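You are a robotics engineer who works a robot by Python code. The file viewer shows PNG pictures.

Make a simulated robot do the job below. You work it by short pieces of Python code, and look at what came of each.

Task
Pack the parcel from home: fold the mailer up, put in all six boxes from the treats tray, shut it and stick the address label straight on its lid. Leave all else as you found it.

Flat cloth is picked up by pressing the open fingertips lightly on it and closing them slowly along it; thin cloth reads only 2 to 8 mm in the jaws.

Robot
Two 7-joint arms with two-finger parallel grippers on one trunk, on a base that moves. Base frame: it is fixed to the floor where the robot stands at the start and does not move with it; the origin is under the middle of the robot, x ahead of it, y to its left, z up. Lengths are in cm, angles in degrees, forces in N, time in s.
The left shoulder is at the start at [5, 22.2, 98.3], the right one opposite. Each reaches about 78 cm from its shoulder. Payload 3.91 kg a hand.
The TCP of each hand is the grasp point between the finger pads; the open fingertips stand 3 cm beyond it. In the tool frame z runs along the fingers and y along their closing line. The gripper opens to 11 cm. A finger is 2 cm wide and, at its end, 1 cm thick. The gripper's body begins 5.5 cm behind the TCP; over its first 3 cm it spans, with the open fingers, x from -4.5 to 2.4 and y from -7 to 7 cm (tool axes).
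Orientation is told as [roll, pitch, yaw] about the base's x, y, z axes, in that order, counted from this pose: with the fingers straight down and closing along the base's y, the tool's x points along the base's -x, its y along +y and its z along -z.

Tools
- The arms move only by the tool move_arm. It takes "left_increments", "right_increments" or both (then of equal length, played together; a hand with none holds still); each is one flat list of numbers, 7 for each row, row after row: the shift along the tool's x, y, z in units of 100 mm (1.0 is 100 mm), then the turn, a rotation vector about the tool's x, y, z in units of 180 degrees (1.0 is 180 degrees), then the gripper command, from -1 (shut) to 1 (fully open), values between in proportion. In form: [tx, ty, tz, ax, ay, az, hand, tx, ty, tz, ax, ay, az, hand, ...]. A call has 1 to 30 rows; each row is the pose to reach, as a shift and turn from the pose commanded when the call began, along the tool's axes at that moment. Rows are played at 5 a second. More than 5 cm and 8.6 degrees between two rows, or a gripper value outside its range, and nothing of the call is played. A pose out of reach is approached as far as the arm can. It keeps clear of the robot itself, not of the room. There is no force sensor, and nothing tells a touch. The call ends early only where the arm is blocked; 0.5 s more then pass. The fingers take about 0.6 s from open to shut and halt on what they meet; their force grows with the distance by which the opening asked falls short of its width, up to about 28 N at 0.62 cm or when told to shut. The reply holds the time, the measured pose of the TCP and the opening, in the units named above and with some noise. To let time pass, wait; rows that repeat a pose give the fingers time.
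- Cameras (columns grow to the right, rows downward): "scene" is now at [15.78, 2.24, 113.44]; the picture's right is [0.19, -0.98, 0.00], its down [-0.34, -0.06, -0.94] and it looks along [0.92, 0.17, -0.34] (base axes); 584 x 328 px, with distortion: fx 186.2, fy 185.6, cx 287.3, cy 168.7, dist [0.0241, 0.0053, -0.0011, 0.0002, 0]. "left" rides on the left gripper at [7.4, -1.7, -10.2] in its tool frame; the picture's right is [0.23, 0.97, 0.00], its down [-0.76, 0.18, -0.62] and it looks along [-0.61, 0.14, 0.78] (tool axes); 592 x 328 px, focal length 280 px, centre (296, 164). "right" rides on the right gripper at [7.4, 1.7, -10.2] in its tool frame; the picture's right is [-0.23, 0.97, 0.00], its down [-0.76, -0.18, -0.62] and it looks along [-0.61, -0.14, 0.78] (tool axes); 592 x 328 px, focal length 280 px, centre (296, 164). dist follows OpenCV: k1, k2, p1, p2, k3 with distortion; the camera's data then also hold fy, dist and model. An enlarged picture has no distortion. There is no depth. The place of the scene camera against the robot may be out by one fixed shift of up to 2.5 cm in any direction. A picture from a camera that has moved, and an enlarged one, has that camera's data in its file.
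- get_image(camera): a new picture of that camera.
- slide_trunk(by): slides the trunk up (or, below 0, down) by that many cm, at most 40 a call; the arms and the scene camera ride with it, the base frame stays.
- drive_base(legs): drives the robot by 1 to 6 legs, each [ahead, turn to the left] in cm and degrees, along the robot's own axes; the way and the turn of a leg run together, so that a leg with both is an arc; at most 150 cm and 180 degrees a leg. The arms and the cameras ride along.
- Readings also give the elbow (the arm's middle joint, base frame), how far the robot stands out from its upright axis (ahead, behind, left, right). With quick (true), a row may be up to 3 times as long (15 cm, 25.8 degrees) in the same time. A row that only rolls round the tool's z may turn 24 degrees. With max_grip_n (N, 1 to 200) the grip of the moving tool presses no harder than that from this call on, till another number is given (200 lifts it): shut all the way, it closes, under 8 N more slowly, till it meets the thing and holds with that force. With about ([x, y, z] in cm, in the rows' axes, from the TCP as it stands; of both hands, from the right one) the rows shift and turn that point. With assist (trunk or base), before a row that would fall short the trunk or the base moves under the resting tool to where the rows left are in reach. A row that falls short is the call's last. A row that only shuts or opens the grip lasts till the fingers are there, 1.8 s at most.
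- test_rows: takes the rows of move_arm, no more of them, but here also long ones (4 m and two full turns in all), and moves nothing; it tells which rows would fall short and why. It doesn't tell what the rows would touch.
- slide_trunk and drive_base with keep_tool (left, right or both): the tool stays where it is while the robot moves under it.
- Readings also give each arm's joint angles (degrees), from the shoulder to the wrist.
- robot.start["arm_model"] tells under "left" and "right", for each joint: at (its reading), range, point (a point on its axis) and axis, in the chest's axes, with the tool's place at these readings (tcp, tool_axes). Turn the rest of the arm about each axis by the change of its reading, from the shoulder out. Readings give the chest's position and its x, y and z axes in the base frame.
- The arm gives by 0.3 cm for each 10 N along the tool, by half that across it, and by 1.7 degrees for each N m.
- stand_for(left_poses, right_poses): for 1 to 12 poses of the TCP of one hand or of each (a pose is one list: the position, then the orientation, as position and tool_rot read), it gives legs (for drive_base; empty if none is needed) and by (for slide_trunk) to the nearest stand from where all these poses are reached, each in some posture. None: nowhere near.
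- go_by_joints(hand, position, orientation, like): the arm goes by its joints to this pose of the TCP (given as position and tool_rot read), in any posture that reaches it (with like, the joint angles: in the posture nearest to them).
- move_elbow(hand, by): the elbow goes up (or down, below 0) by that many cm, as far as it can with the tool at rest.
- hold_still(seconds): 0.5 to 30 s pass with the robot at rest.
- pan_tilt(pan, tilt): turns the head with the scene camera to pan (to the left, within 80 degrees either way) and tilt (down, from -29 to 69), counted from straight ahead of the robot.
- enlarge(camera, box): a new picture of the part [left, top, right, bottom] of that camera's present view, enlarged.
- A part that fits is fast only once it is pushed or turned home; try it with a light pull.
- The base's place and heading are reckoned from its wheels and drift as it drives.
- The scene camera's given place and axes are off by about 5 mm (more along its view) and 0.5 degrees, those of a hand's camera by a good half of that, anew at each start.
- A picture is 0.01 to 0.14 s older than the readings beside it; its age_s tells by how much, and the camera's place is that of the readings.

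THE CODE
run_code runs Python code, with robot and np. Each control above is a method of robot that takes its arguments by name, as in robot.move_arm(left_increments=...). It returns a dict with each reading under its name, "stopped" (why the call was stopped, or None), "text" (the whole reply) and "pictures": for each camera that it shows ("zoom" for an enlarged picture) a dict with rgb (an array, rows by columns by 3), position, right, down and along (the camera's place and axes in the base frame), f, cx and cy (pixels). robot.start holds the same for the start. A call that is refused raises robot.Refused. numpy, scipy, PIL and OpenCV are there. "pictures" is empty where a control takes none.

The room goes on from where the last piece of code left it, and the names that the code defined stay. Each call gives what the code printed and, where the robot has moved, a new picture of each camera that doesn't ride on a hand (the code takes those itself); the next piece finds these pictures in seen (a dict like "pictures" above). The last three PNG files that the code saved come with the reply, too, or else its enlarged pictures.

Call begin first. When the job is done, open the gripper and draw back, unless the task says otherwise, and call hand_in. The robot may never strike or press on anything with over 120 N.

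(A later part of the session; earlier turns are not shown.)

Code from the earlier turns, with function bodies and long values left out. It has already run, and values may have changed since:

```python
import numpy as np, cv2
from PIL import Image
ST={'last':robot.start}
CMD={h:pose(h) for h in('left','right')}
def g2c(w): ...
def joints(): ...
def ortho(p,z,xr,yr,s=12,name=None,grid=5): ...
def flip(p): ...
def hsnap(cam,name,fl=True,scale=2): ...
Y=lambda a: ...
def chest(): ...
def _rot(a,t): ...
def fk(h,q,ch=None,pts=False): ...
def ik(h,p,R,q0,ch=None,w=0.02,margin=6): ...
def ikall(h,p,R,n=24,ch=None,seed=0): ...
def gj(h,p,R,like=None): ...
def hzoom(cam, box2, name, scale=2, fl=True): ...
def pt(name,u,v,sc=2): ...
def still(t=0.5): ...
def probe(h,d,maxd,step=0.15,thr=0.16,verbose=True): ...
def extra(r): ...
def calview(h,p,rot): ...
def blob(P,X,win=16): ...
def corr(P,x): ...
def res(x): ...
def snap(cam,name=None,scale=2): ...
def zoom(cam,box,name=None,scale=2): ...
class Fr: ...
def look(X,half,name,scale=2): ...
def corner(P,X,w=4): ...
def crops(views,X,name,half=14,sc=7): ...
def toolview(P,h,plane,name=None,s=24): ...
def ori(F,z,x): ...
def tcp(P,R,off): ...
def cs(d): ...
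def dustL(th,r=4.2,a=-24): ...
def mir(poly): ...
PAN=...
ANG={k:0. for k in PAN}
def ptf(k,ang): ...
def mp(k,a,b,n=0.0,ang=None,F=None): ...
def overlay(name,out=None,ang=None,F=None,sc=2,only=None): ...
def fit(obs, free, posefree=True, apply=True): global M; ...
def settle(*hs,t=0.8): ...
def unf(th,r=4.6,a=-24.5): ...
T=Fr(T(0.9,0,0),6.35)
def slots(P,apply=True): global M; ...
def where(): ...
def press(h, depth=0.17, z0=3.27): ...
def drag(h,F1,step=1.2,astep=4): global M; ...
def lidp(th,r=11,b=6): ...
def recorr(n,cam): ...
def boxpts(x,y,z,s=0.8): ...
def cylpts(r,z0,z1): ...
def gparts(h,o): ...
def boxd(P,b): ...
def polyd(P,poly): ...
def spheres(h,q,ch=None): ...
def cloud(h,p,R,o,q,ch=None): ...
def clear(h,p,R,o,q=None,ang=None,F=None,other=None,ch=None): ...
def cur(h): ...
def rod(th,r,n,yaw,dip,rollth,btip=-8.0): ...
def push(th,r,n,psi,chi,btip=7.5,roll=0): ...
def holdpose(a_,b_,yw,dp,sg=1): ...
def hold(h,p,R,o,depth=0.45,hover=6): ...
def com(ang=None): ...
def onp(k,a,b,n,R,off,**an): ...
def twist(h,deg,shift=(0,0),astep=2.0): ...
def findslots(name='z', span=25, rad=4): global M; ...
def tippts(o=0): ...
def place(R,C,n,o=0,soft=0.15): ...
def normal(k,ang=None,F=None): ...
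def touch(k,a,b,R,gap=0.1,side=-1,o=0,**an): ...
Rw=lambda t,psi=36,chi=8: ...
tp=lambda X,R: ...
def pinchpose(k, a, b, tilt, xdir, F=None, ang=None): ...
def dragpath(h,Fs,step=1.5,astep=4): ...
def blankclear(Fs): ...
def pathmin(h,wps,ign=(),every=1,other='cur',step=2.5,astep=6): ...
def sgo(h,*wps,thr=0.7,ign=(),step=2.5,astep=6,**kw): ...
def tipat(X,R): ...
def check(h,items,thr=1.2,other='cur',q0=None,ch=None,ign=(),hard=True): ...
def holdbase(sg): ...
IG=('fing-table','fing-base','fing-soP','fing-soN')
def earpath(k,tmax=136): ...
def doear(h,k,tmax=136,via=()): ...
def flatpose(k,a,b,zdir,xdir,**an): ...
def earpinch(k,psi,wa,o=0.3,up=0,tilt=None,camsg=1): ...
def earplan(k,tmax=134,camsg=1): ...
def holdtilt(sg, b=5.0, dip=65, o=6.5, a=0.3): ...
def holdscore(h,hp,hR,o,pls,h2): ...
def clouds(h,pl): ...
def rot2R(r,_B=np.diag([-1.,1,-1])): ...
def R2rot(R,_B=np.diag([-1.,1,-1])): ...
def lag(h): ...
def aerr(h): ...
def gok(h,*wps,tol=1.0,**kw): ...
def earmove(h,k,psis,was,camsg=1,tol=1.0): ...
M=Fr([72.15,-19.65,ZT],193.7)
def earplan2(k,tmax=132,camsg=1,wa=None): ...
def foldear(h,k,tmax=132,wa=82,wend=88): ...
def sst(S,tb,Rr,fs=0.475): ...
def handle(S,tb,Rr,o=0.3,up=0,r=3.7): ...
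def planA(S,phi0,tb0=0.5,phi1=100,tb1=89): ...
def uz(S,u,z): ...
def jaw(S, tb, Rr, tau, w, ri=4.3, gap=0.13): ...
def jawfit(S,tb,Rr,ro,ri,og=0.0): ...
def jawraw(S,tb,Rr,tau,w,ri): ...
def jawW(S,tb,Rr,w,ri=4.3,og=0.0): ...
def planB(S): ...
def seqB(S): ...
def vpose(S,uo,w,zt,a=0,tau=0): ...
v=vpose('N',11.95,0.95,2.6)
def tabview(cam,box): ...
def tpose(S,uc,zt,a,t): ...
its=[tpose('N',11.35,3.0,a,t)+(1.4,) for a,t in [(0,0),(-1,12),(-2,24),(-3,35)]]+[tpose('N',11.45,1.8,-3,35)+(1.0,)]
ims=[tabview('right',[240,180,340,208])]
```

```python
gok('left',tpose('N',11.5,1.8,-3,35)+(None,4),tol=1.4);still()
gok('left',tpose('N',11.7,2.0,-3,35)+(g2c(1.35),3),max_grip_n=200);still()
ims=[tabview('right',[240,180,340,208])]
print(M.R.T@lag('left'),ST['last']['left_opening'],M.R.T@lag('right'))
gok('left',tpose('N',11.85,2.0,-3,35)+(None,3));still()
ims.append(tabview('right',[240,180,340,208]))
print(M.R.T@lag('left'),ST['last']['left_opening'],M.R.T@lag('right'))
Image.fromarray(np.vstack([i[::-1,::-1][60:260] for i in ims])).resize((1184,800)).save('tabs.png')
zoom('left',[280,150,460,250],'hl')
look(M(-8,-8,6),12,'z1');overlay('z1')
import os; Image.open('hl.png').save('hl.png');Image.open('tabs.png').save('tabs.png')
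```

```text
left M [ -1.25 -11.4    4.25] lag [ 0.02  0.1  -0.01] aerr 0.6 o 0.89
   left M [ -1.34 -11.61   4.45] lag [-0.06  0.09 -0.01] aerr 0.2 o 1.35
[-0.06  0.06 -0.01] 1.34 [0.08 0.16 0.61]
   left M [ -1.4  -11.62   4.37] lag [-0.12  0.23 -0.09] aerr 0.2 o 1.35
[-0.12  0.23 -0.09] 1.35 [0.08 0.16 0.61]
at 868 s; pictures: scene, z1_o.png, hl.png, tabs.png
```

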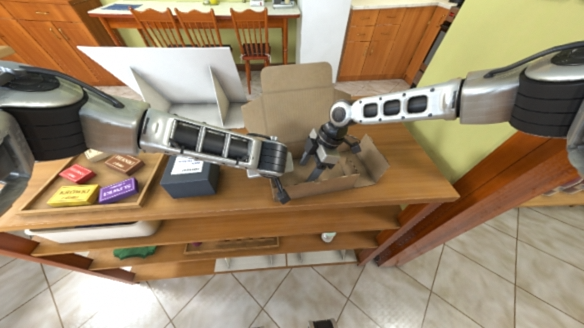

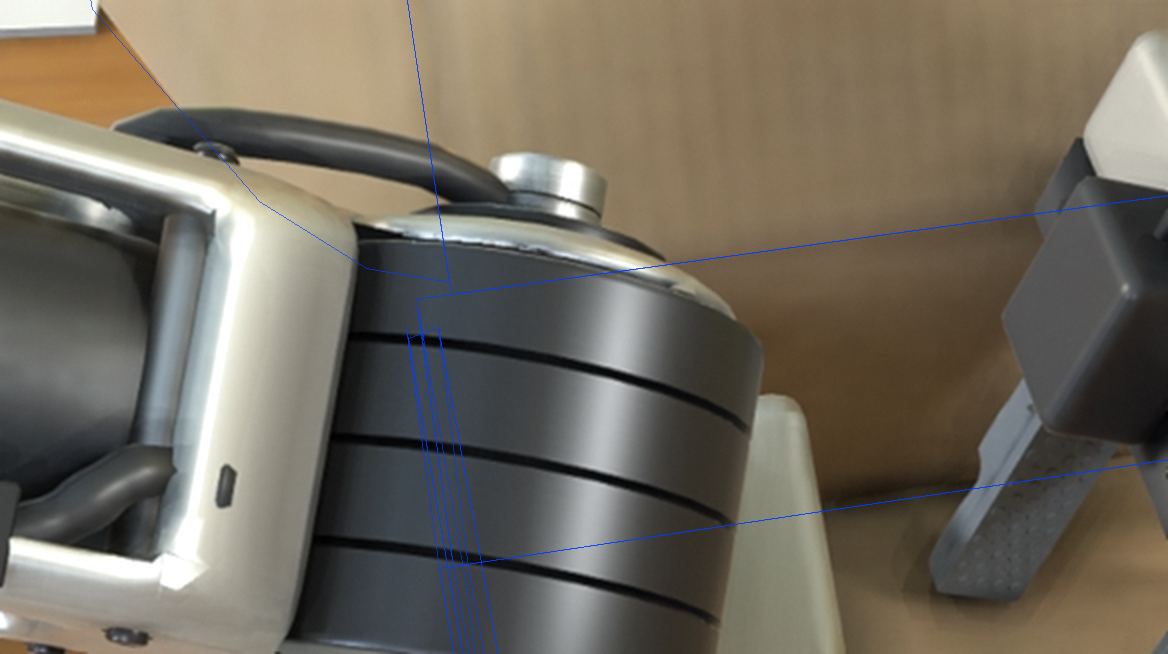

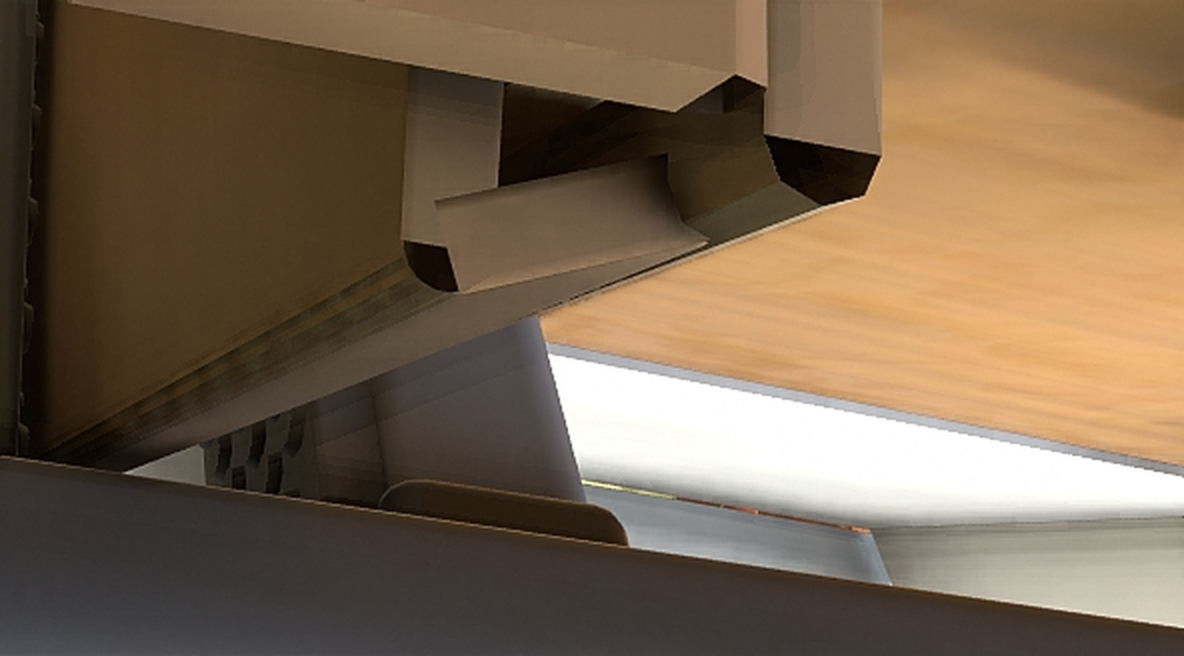

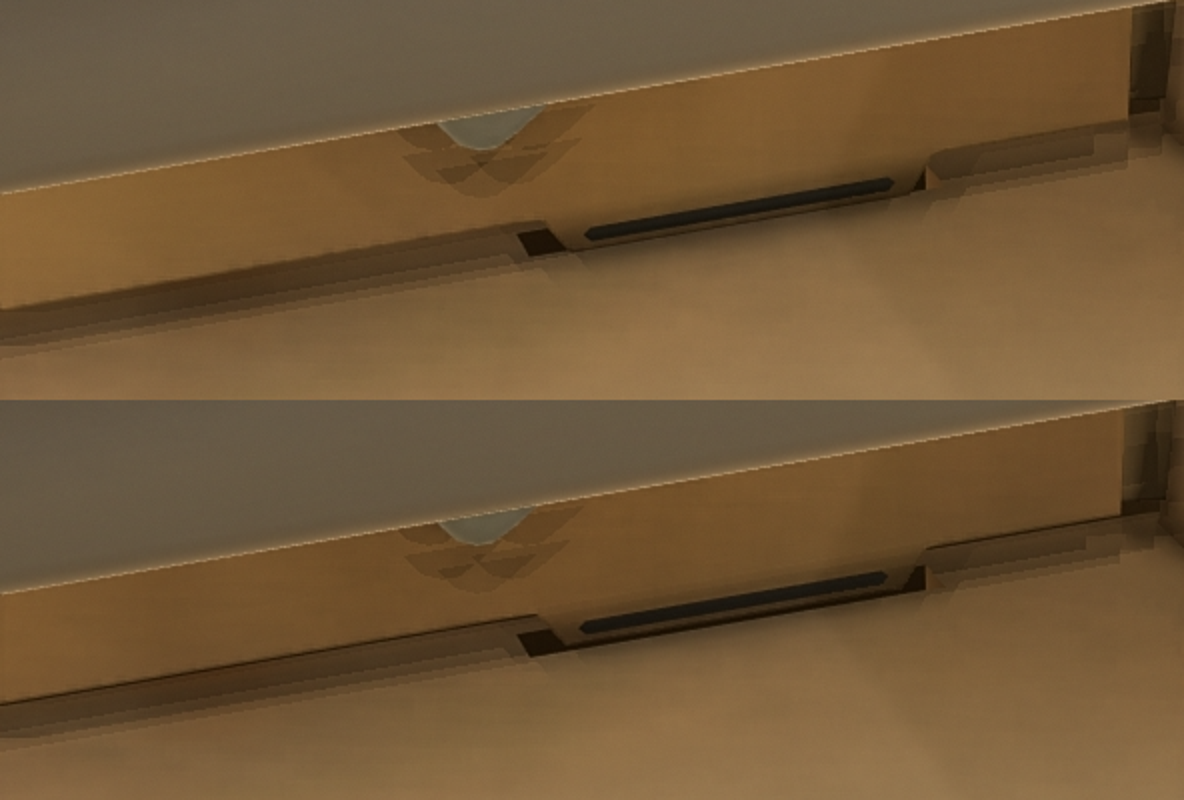

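```python
ims=[tabview('right',[240,180,340,208])]
for zt in (1.5,1.1,0.7):
    gok('left',tpose('N',11.85,zt,-3,35)+(None,3),tol=1.4);still()
    print(zt,M.R.T@lag('left'),ST['last']['left_opening'])
    ims.append(tabview('right',[240,180,340,208]))
Image.fromarray(np.vstack([i[::-1,::-1][60:260] for i in ims])).resize((1184,1600)).save('tabs.png')
zoom('left',[280,150,460,250],'hl')
```

```text
left M [ -1.48 -11.62   4.34] lag [-0.2   0.23  0.38] aerr 0.2 o 1.34
1.5 [-0.19  0.24  0.35] 1.33
   left M [ -1.31 -11.54   4.07] lag [-0.03  0.31  0.51] aerr 0.7 o 1.33
1.1 [-0.02  0.3   0.5 ] 1.33
   left M [ -1.35 -11.54   3.98] lag [-0.07  0.31  0.82] aerr 1.0 o 1.33
0.7 [-0.07  0.33  0.8 ] 1.32
at 872 s; pictures: scene, tabs.png, hl.png
```

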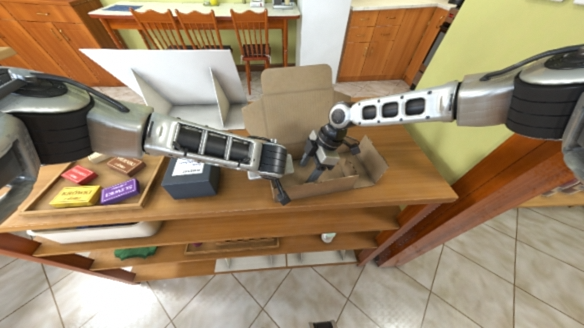

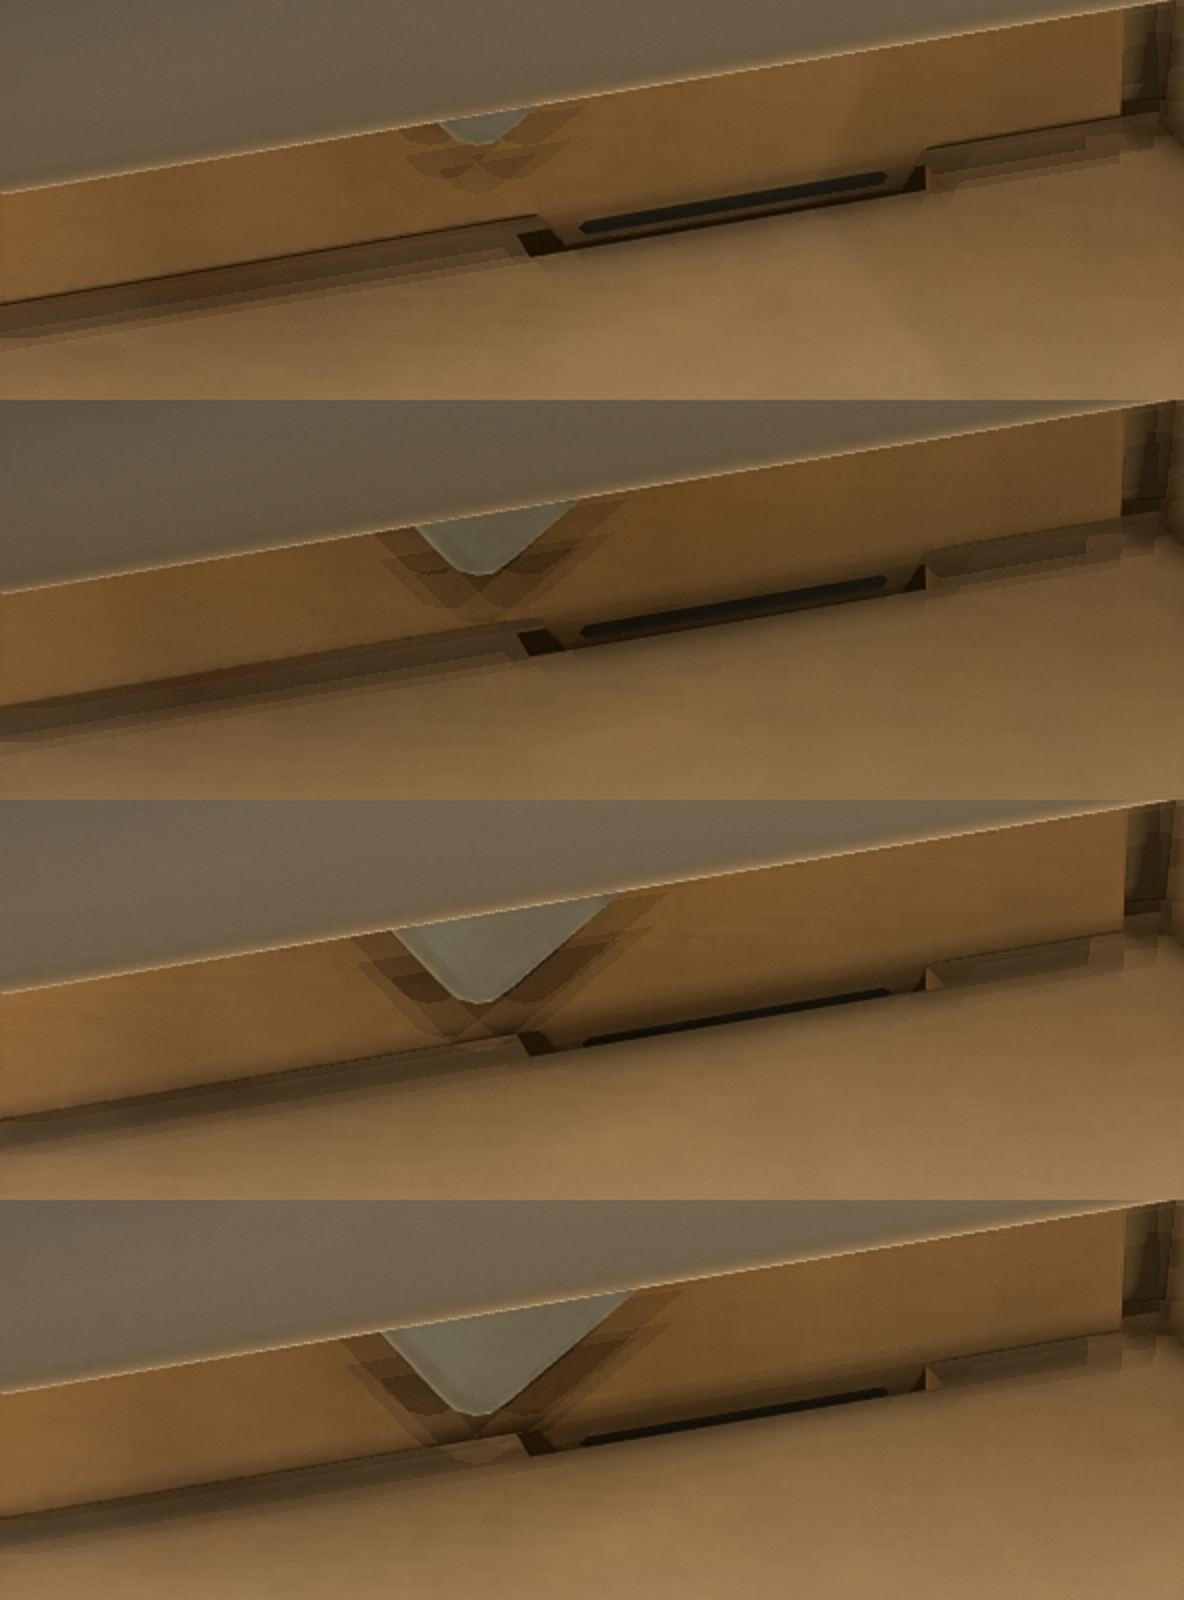

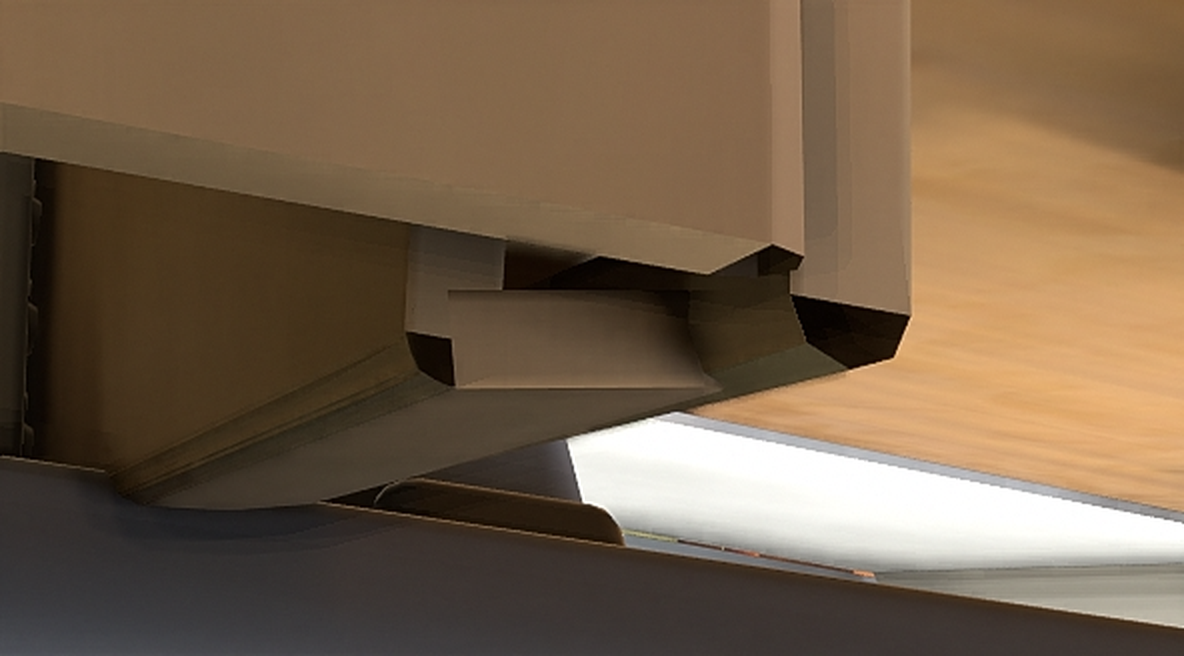

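```python
gok('left',tpose('N',11.6,0.7,-3,35)+(None,3),tol=1.4)
gok('left',(None,None,g2c(2.4),3),tol=1.4);still()
ims=[tabview('right',[240,180,340,208])]
gok('left',tpose('N',11.55,1.6,-3,35)+(None,5),tol=1.4);still()
ims.append(tabview('right',[240,180,340,208]))
gok('left',tpose('N',11.5,3.0,-3,35)+(None,5),tol=1.4);still(1.5)
ims.append(tabview('right',[240,180,340,208]))
Image.fromarray(np.vstack([i[::-1,::-1][60:260] for i in ims])).resize((1184,1200)).save('tabs.png')
zoom('left',[280,100,460,200],'hl')
```

```text
left M [ -1.34 -11.49   3.95] lag [-0.06  0.11  0.79] aerr 1.1 o 1.32
   left M [ -1.44 -11.53   3.95] lag [-0.16  0.07  0.79] aerr 1.2 o 2.43
   left M [ -1.31 -11.47   4.16] lag [-0.03  0.08  0.1 ] aerr 0.5 o 2.43
   left M [ -1.33 -11.49   5.44] lag [-0.05  0.01 -0.02] aerr 0.3 o 2.43
at 878 s; pictures: scene, tabs.png, hl.png
```

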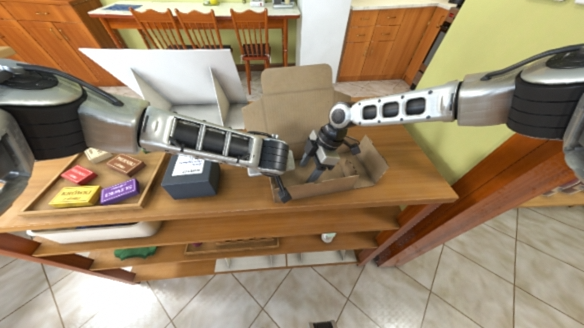

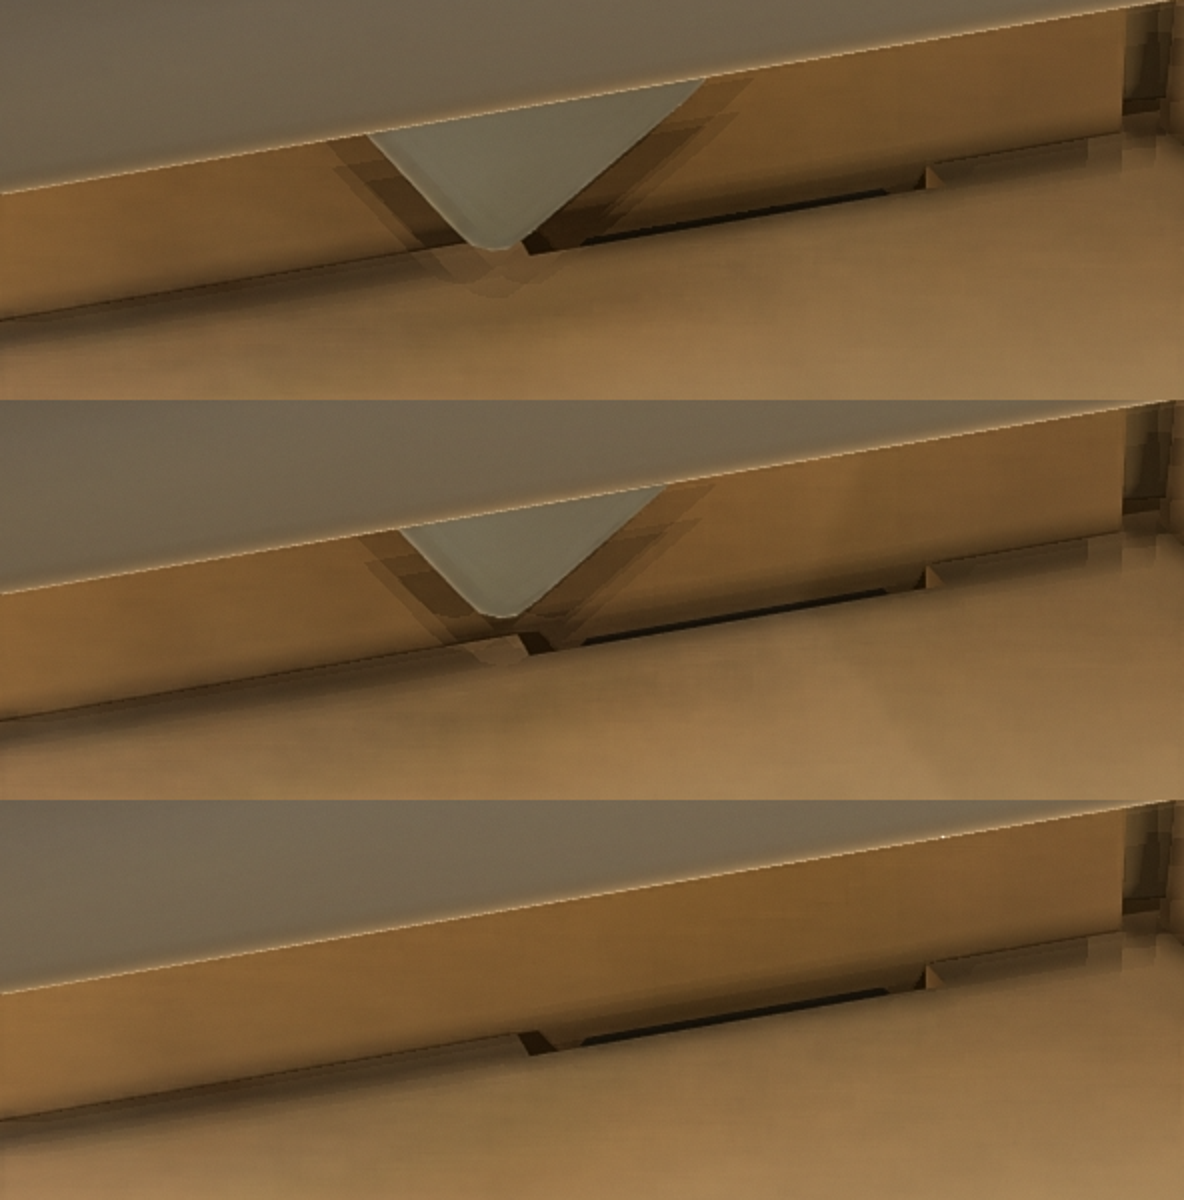

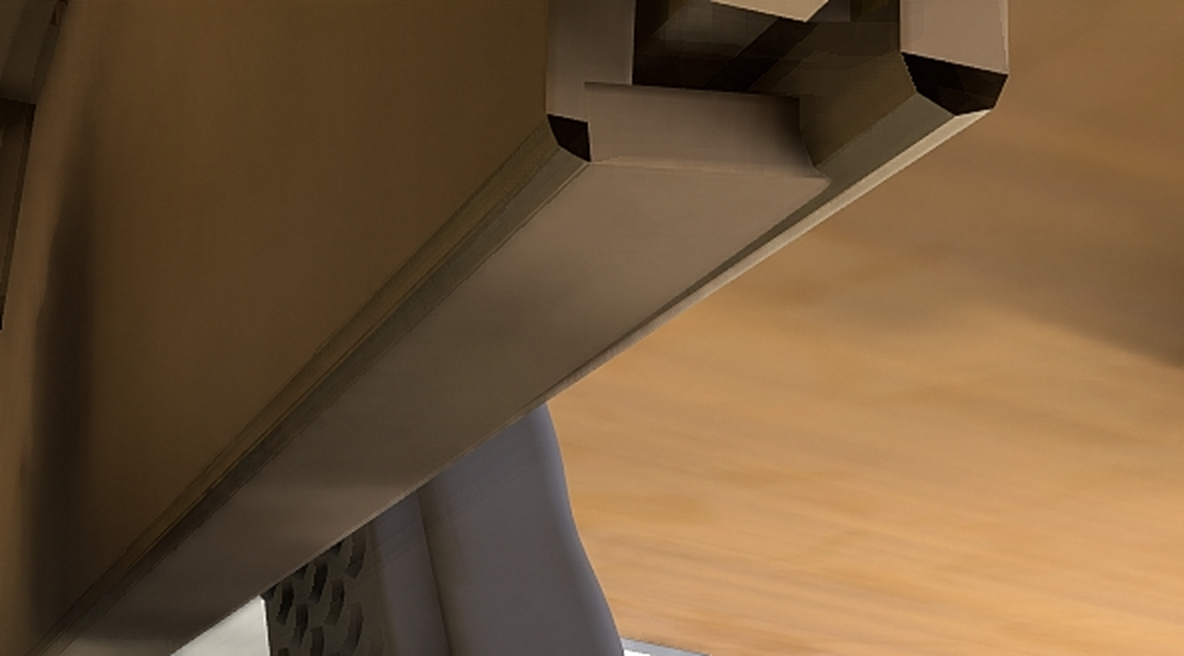

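```python
p,Rl_=CMD['left']
gok('left',(p+np.array([0,0,7]),Rl_),step=2)
sgo('left',(M(4,-18,21),ori(M,[0,0,-1],[1,0,0])))
p,Rr_=CMD['right']
gok('right',(p+np.array([0,0,3]),Rr_),step=1.5)
sgo('right',(p+np.array([0,0,11])+M.R@np.array([1,0,0]),Rr_),(M(5,16,21),Rr_))
settle('left','right')
look(M(0,2,3),26,'z1');overlay('z1')
```

```text
left M [ -1.23 -11.65  12.29] lag [ 0.05 -0.15 -0.17] aerr 0.3 o 2.43
  path left 6 {} ik 0.0 [101  27 -98 100  99 -86  78]
l [64.13, -2.98, 104.98] [-0.5, -0.1, 13.3] o=2.43 t=881.2 err [[0.13, 0.13, -0.05]]
   right M [-0.64  0.37  5.66] lag [-0.14  0.08 -0.19] aerr 0.4 o 6.51
  path right 12 {} ik 0.0 [ 111   58 -116   93  122  -73  -70]
r [71.24, -36.57, 105.11] [0.2, -22.2, 103.9] o=6.51 t=885.1 err [[0.16, -0.19, 0.08]]
at 886 s; pictures: scene, z1.png, z1_o.png
```

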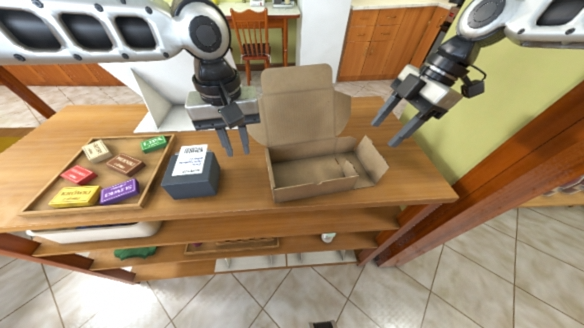

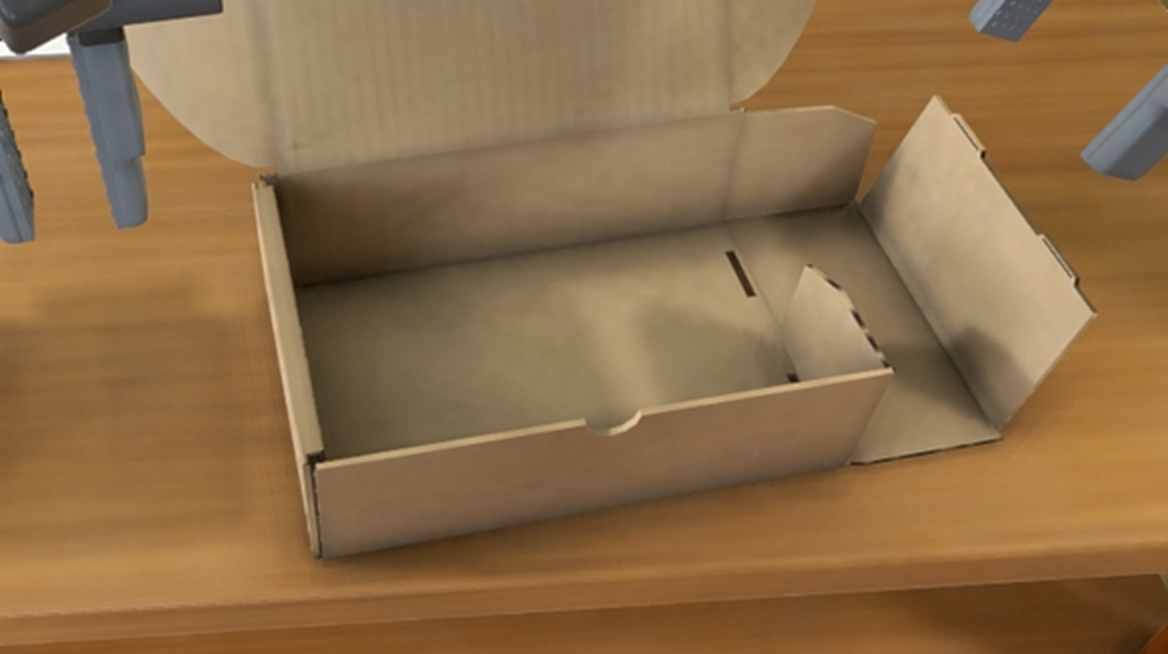

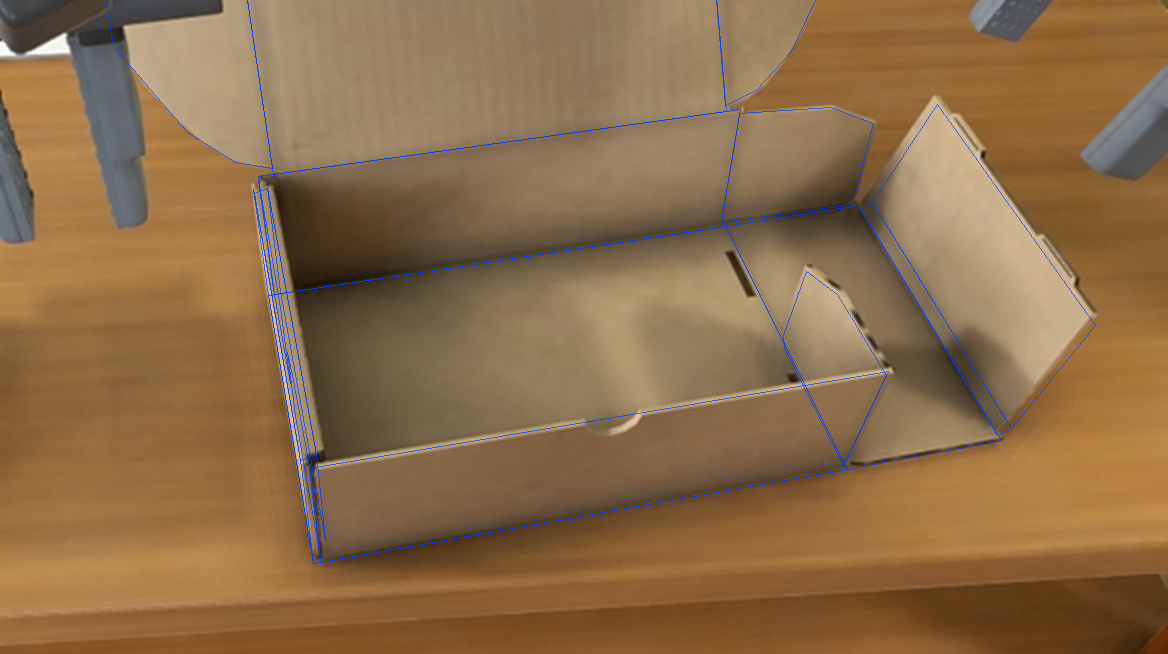

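```python
ANG.update(sst('N',90,180,0.465));ANG['back']=82.7
PAN['siN']=PAN['siN'][:3]+([(-7.25,-19.65),(-7.05,-26.55),(7.05,-26.55),(7.25,-19.65)],)
PAN['siP']=PAN['siP'][:3]+([(-7.25,19.65),(-7.05,26.55),(7.05,26.55),(7.25,19.65)],)
Mcur=M
for (x_,y_,da) in [(9.8,2,0),(9.8,2,-4)]:
    M=Fr(T(x_,y_,0),T.ang+180+da)
    vl=vpose('N',11.925,0.9,3.0)
    ql=check('left',[(vl[0],vl[1],0.9)],thr=1.5,other=None,hard=False)
    oth=cloud('left',vl[0],vl[1],0.9,ql)
    check('right',earplan2('ebP',wa=83),thr=1.5,other=oth,hard=False)
M=Mcur
```

```text
0  [  85    9 -106   73   91  -73   64] {'fing-efN': 0.3, 'fing-ebN': 0.3, 'fing-soN': 0.0, 'fing-spN': 0.0, 'fing-siN': 0.0}
0  [  89   34 -113   41  130  -80  -87] {}
1  [  84   33 -113   42  130  -75  -87] {'fing-ebP': 1.0, 'body-dP': 0.3}
2  [  85   33 -113   42  130  -74  -87] {'fing-ebP': 0.0, 'body-dP': 0.3}
3  [  89   41 -116   60  127  -63  -66] {'fing-ebP': 0.0, 'body-dP': 1.3}
4  [  94   45 -122   73  122  -53  -45] {'fing-ebP': 0.0}
5  [  99   46 -128   83  114  -45  -20] {'fing-ebP': 0.0}
6  [ 105   44 -135   90  105  -40    7] {'fing-ebP': 0.0}
7  [ 108   40 -139   95   95  -38   35] {'fing-ebP': 0.0}
8  [ 109   35 -141   96   89  -41   60] {'fing-ebP': 0.0}
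9  [ 109   29 -141   95   87  -46   79] {'fing-ebP': 0.0}
10  [ 108   23 -140   91   90  -51   93] {'fing-ebP': 0.0}
11  [ 106   17 -139   84   96  -57  104] {'fing-ebP': 0.0, 'cam-o_body': 0.9}
0  [  85    8 -106   70   91  -73   58] {'fing-efN': 0.3, 'fing-ebN': 0.3, 'fing-soN': 0.0, 'fing-spN': 0.0, 'fing-siN': 0.0}
0  [  91   40 -114   50  130  -76  -81] {}
1  [  86   38 -114   51  130  -70  -81] {'fing-ebP': 1.0, 'body-dP': 0.3}
2  [  86   38 -114   51  130  -70  -81] {'fing-ebP': 0.0, 'body-dP': 0.3}
3  [  91   44 -119   66  126  -59  -61] {'fing-ebP': 0.0, 'body-dP': 1.3}
4  [  96   48 -124   78  120  -50  -38] {'fing-ebP': 0.0}
5  [ 102   48 -131   87  111  -43  -13] {'fing-ebP': 0.0}
6  [ 107   45 -137   93  101  -38   15] {'fing-ebP': 0.0}
7  [ 109   41 -140   97   91  -39   43] {'fing-ebP': 0.0}
8  [ 110   35 -141   99   86  -42   66] {'fing-ebP': 0.0}
9  [ 109   30 -140   97   86  -47   84] {'fing-ebP': 0.0}
10  [ 107   24 -139   92   89  -53   98] {'fing-ebP': 0.0}
11  [ 105   18 -138   84   95  -59  108] {'fing-ebP': 0.0, 'cam-o_body': 0.9}
at 886 s; pictures: none, as the robot has not moved
```

```python
Mt=Fr(T(9.8,2,0),T.ang+180-2)
M=Mt
for a_ in (-3,-1.5,0):
    vl=vpose('N',11.925,0.9,3.0,a=a_)
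    ql=check('left',[(vl[0],vl[1],0.9)],thr=0,other=None,hard=False)
    print(a_,holdscore('left',vl[0],vl[1],0.9,clouds('right',earplan2('ebP',wa=83))[-3:],'right'))
M=Mcur
vl=vpose('N',11.925-0.05,0.9,3.0,a=-3)
sgo('left',(vl[0]+[0,0,9],vl[1],g2c(2.6)),(vl[0],vl[1]),ign=IG+('fing-spN','fing-siN','fing-efN','fing-ebN'))
settle('left')
gok('left',(vl[0],vl[1],-1),max_grip_n=16);still(0.6);print(ST['last']['left_opening'])
w=dragpath('left',[Mt])
gok('left',*[(x[0],x[1]) for x in w],step=1.0,astep=3);still()
M=Mt
look(M(0,2,3),26,'z1');overlay('z1')
```

```text
0  [  84    4 -105   60   93  -74   54] {}
-3 (np.float64(0.0), 'fing-siN', np.float64(0.0), np.float64(2.2))
0  [  85    6 -105   66   92  -73   57] {}
-1.5 (np.float64(0.0), 'fing-siN', np.float64(0.0), np.float64(1.8))
0  [  85    8 -106   71   91  -73   61] {}
0 (np.float64(0.0), 'fing-siN', np.float64(0.0), np.float64(0.9))
  path left 9 {} ik 0.0 [  85    8 -105   66   92  -73   65]
l [72.27, -8.0, 90.12] [0.3, 0.1, 13.7] o=2.55 t=888.6 err [[-0.09, -0.16, 0.09]]
   left M [ -3.   -11.46   6.1 ] lag [ 0.   -0.03  0.1 ] aerr 0.2 o 0.92
0.91
   left M [-3.82 -9.94  6.11] lag [-0.1  -0.11  0.11] aerr 0.2 o 0.91
at 893 s; pictures: scene, z1.png, z1_o.png
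```

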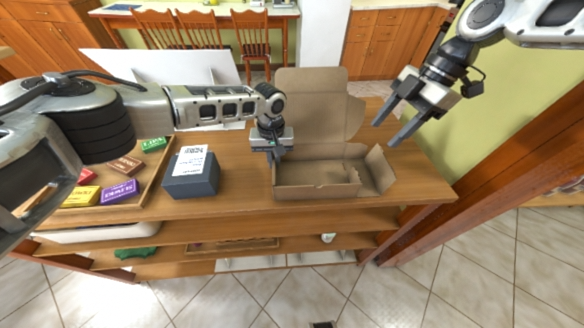

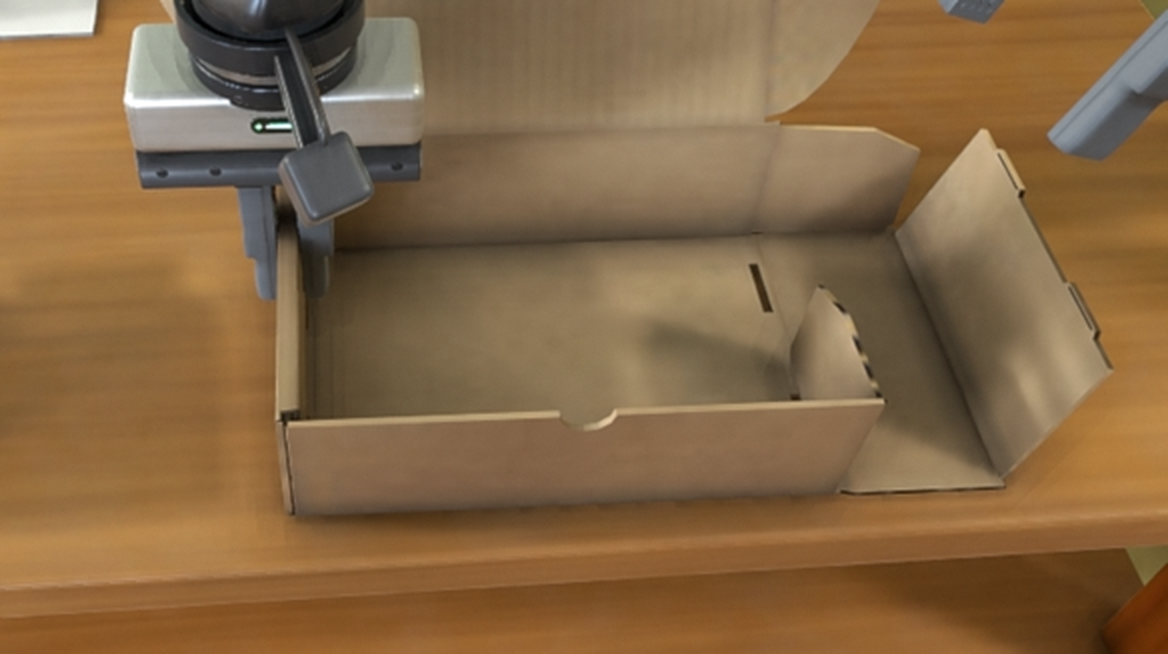

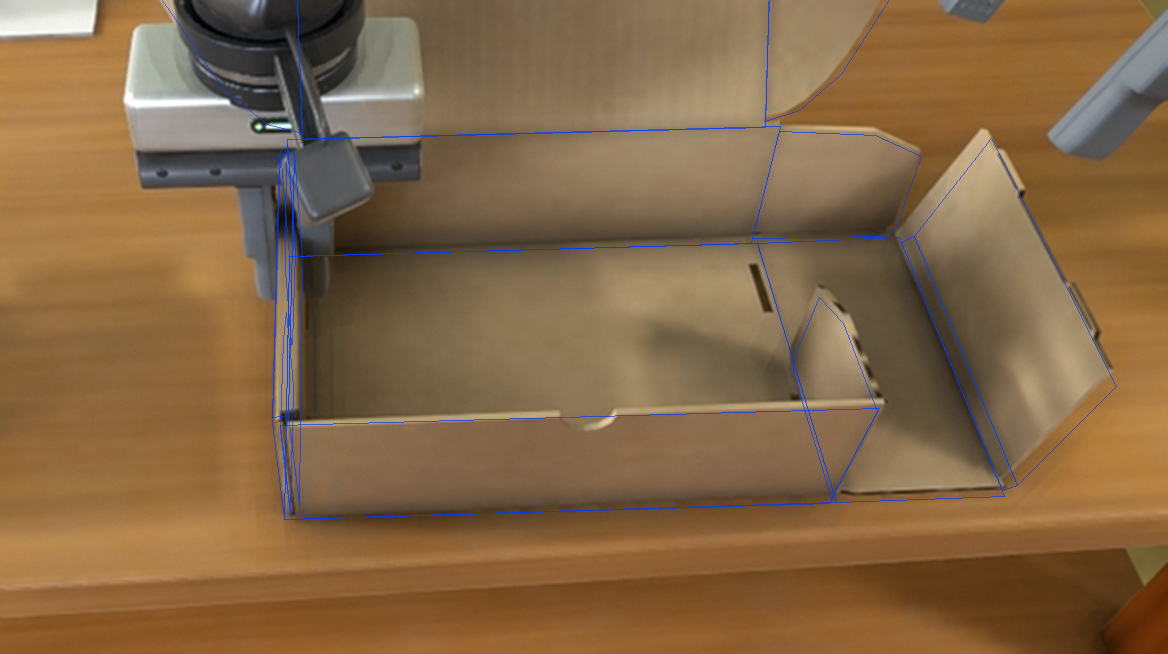

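```python
M=Fr(M(-0.15,0,0),M.ang+0.2)
pl=earplan2('ebP',wa=83);hv,hR_=pl[0][:2]
sgo('right',(hv+np.array([0,0,5])+M.R@np.array([2,2,0]),hR_,g2c(2.2)),(hv,hR_),ign=IG)
settle('right')
look(M(-3,10,5),20,'z1');overlay('z1')
hsnap('right','hr',fl=False);overlay('hr')
```

```text
path right 8 {'fing-siP': (1.8, 7)} ik 0.0 [  90   36 -115   44  132  -78  -86]
r [81.74, -39.27, 94.52] [7.7, -21.7, 90.6] o=2.51 t=895.1 err [[0.01, -0.0, -0.29]]
at 896 s; pictures: scene, z1_o.png, hr.png, hr_o.png
```

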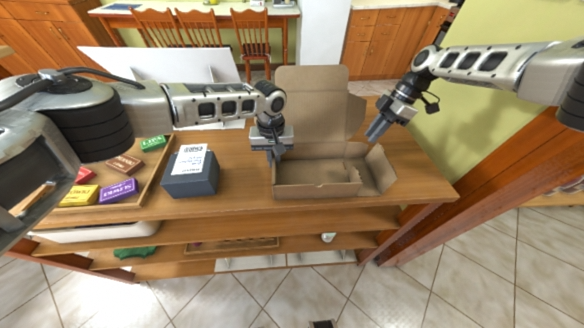

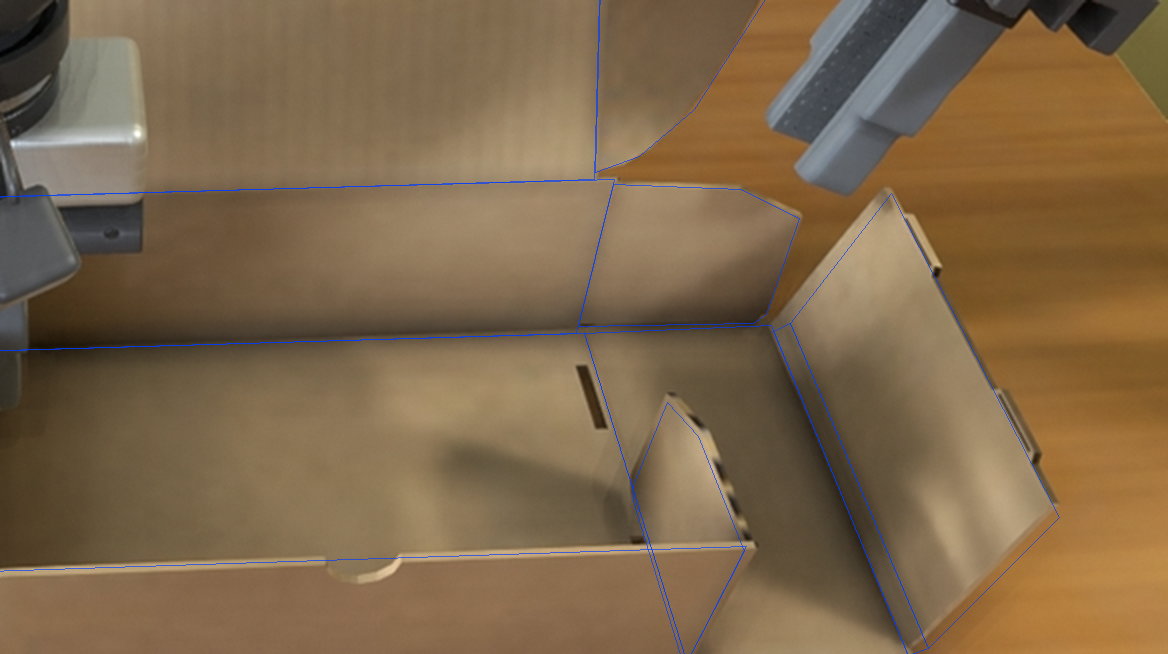

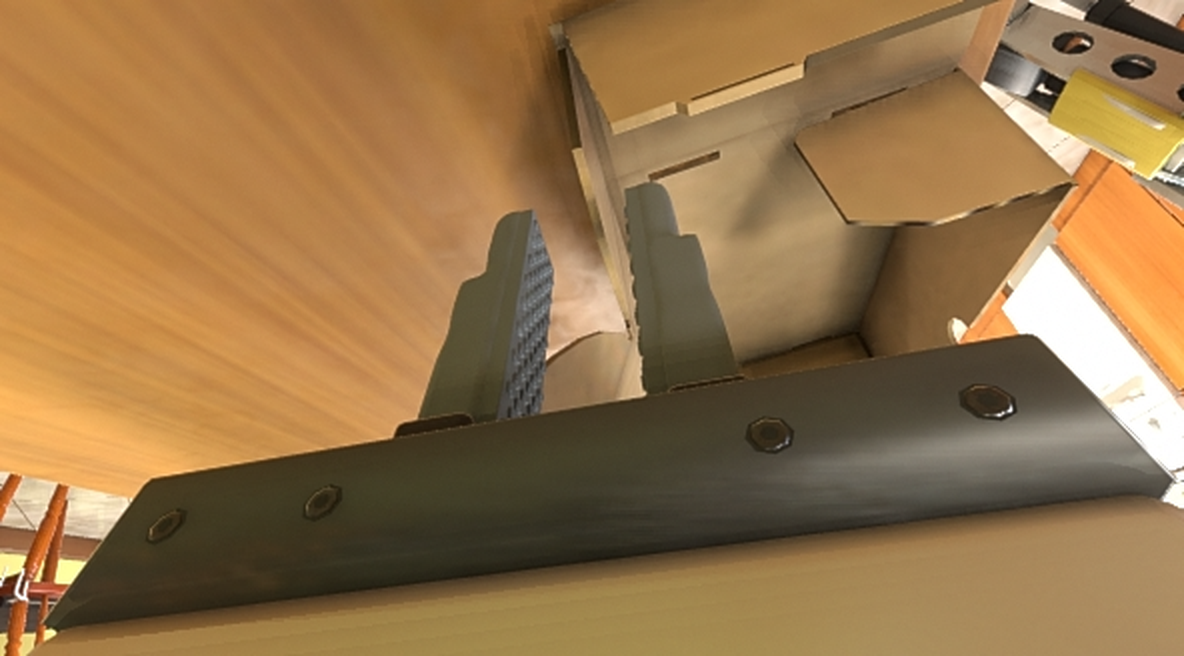

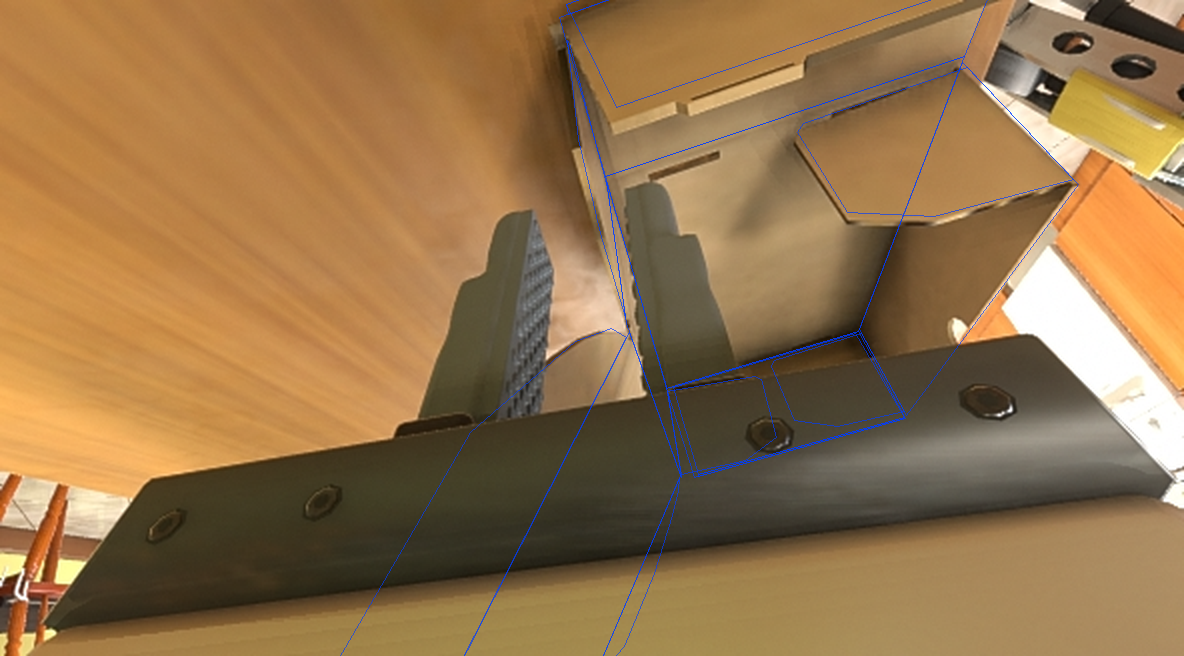

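```python
foldear('right','ebP',wa=83,wend=83)
hsnap('right','hr',fl=False);overlay('hr')
p,Rr_=CMD['right']
gok('right',(p-Rr_[:,2]*6,Rr_),step=2)
ANG.update(soP=2,spP=35,siP=44)
pA=planA('P',81,tb0=2)
check('right',pA,thr=1.5,hard=False)
ph1,ph2=planB('P')
check('right',[x[:4] for x in ph1+ph2],thr=0.0,hard=False)
print(M.R.T@lag('left'))
```

```text
0  [  88   41 -107   95   70  -68   76] {'fing-ebP': 0.0}
1  [  87   35 -107   91   71  -74   91] {'fing-ebP': 0.0}
2  [  86   29 -106   84   73  -80  103] {'fing-ebP': 0.0}
   right M [-8.11 17.41  6.03] lag [ 0.1   0.09 -0.15] aerr 0.1 o 2.21
   right M [-8.21 17.38  6.19] lag [0.   0.06 0.01] aerr 0.2 o 0.25
   right M [-8.2  17.47  6.  ] lag [-0.01  0.14 -0.18] aerr 0.5 o 0.25
   right M [-4.16 15.79  6.51] lag [ 0.05  0.17 -0.16] aerr 0.3 o 0.25
   right M [-2.95 10.43  6.75] lag [-0.35 -0.06 -0.12] aerr 0.3 o 0.25
   right M [-3.95  7.67  6.44] lag [ 0.05  0.07 -0.25] aerr 0.6 o 0.25
   right M [-2.42 11.6   6.75] lag [ 0.09  0.1  -0.13] aerr 0.1 o 0.25
   right M [-2.45 11.6   6.76] lag [ 0.06  0.1  -0.12] aerr 0.2 o 1.96
   right M [-0.92 11.51 12.88] lag [0.04 0.01 0.21] aerr 0.2 o 1.96
0  [ 101   59 -115   90  104  -70   29] {}
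1  [  95   56 -116   88  102  -63   29] {'fing-siP': 1.1}
2  [  95   56 -116   88  102  -63   29] {'fing-siP': 0.0}
3  [  98   53 -118   90   97  -67   37] {'fing-siP': 0.0}
4  [ 101   49 -119   92   94  -72   44] {'fing-siP': 0.0}
5  [ 103   45 -120   93   91  -76   49] {'fing-siP': 0.0}
6  [ 104   44 -120   93   92  -77   50] {'fing-siP': 0.0}
7  [ 104   43 -119   94   93  -78   51] {'fing-siP': 0.0}
8  [ 105   42 -119   94   94  -79   52] {'fing-siP': 0.0}
9  [ 105   40 -118   94   95  -80   53] {'fing-siP': 0.0}
10  [ 105   38 -117   93   95  -80   54] {'fing-siP': 0.0}
11  [ 105   37 -117   93   96  -80   56] {'fing-siP': 0.0}
0  [  86   64 -102   80  127  -66    6] {'fing-siP': -0.1}
1  [  87   63 -102   83  126  -65    9] {'fing-siP': -0.1}
2  [  87   61 -103   85  125  -62   13] {'fing-siP': -0.0}
3  [  86   60 -103   87  124  -60   15] {}
4  [  86   58 -104   87  124  -58   17] {}
5  [  85   57 -104   87  123  -56   17] {'fing-siP': -0.0}
6  [  90   54 -108   90  114  -57   28] {'fing-siP': -0.0}
7  [  93   49 -112   91  106  -60   38] {'fing-soP': -0.0, 'fing-siP': -0.0}
8  [  95   46 -114   92  101  -61   44] {'fing-siP': -0.0}
9  [  95   43 -116   91   98  -63   47] {'fing-siP': -0.0}
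10  [  96   40 -118   91   95  -65   51] {'fing-soP': -0.0, 'fing-spP': -0.0, 'fing-siP': -0.1}
[-0.04  0.    0.07]
at 913 s; pictures: scene, h2_o.png, hr.png, hr_o.png
```

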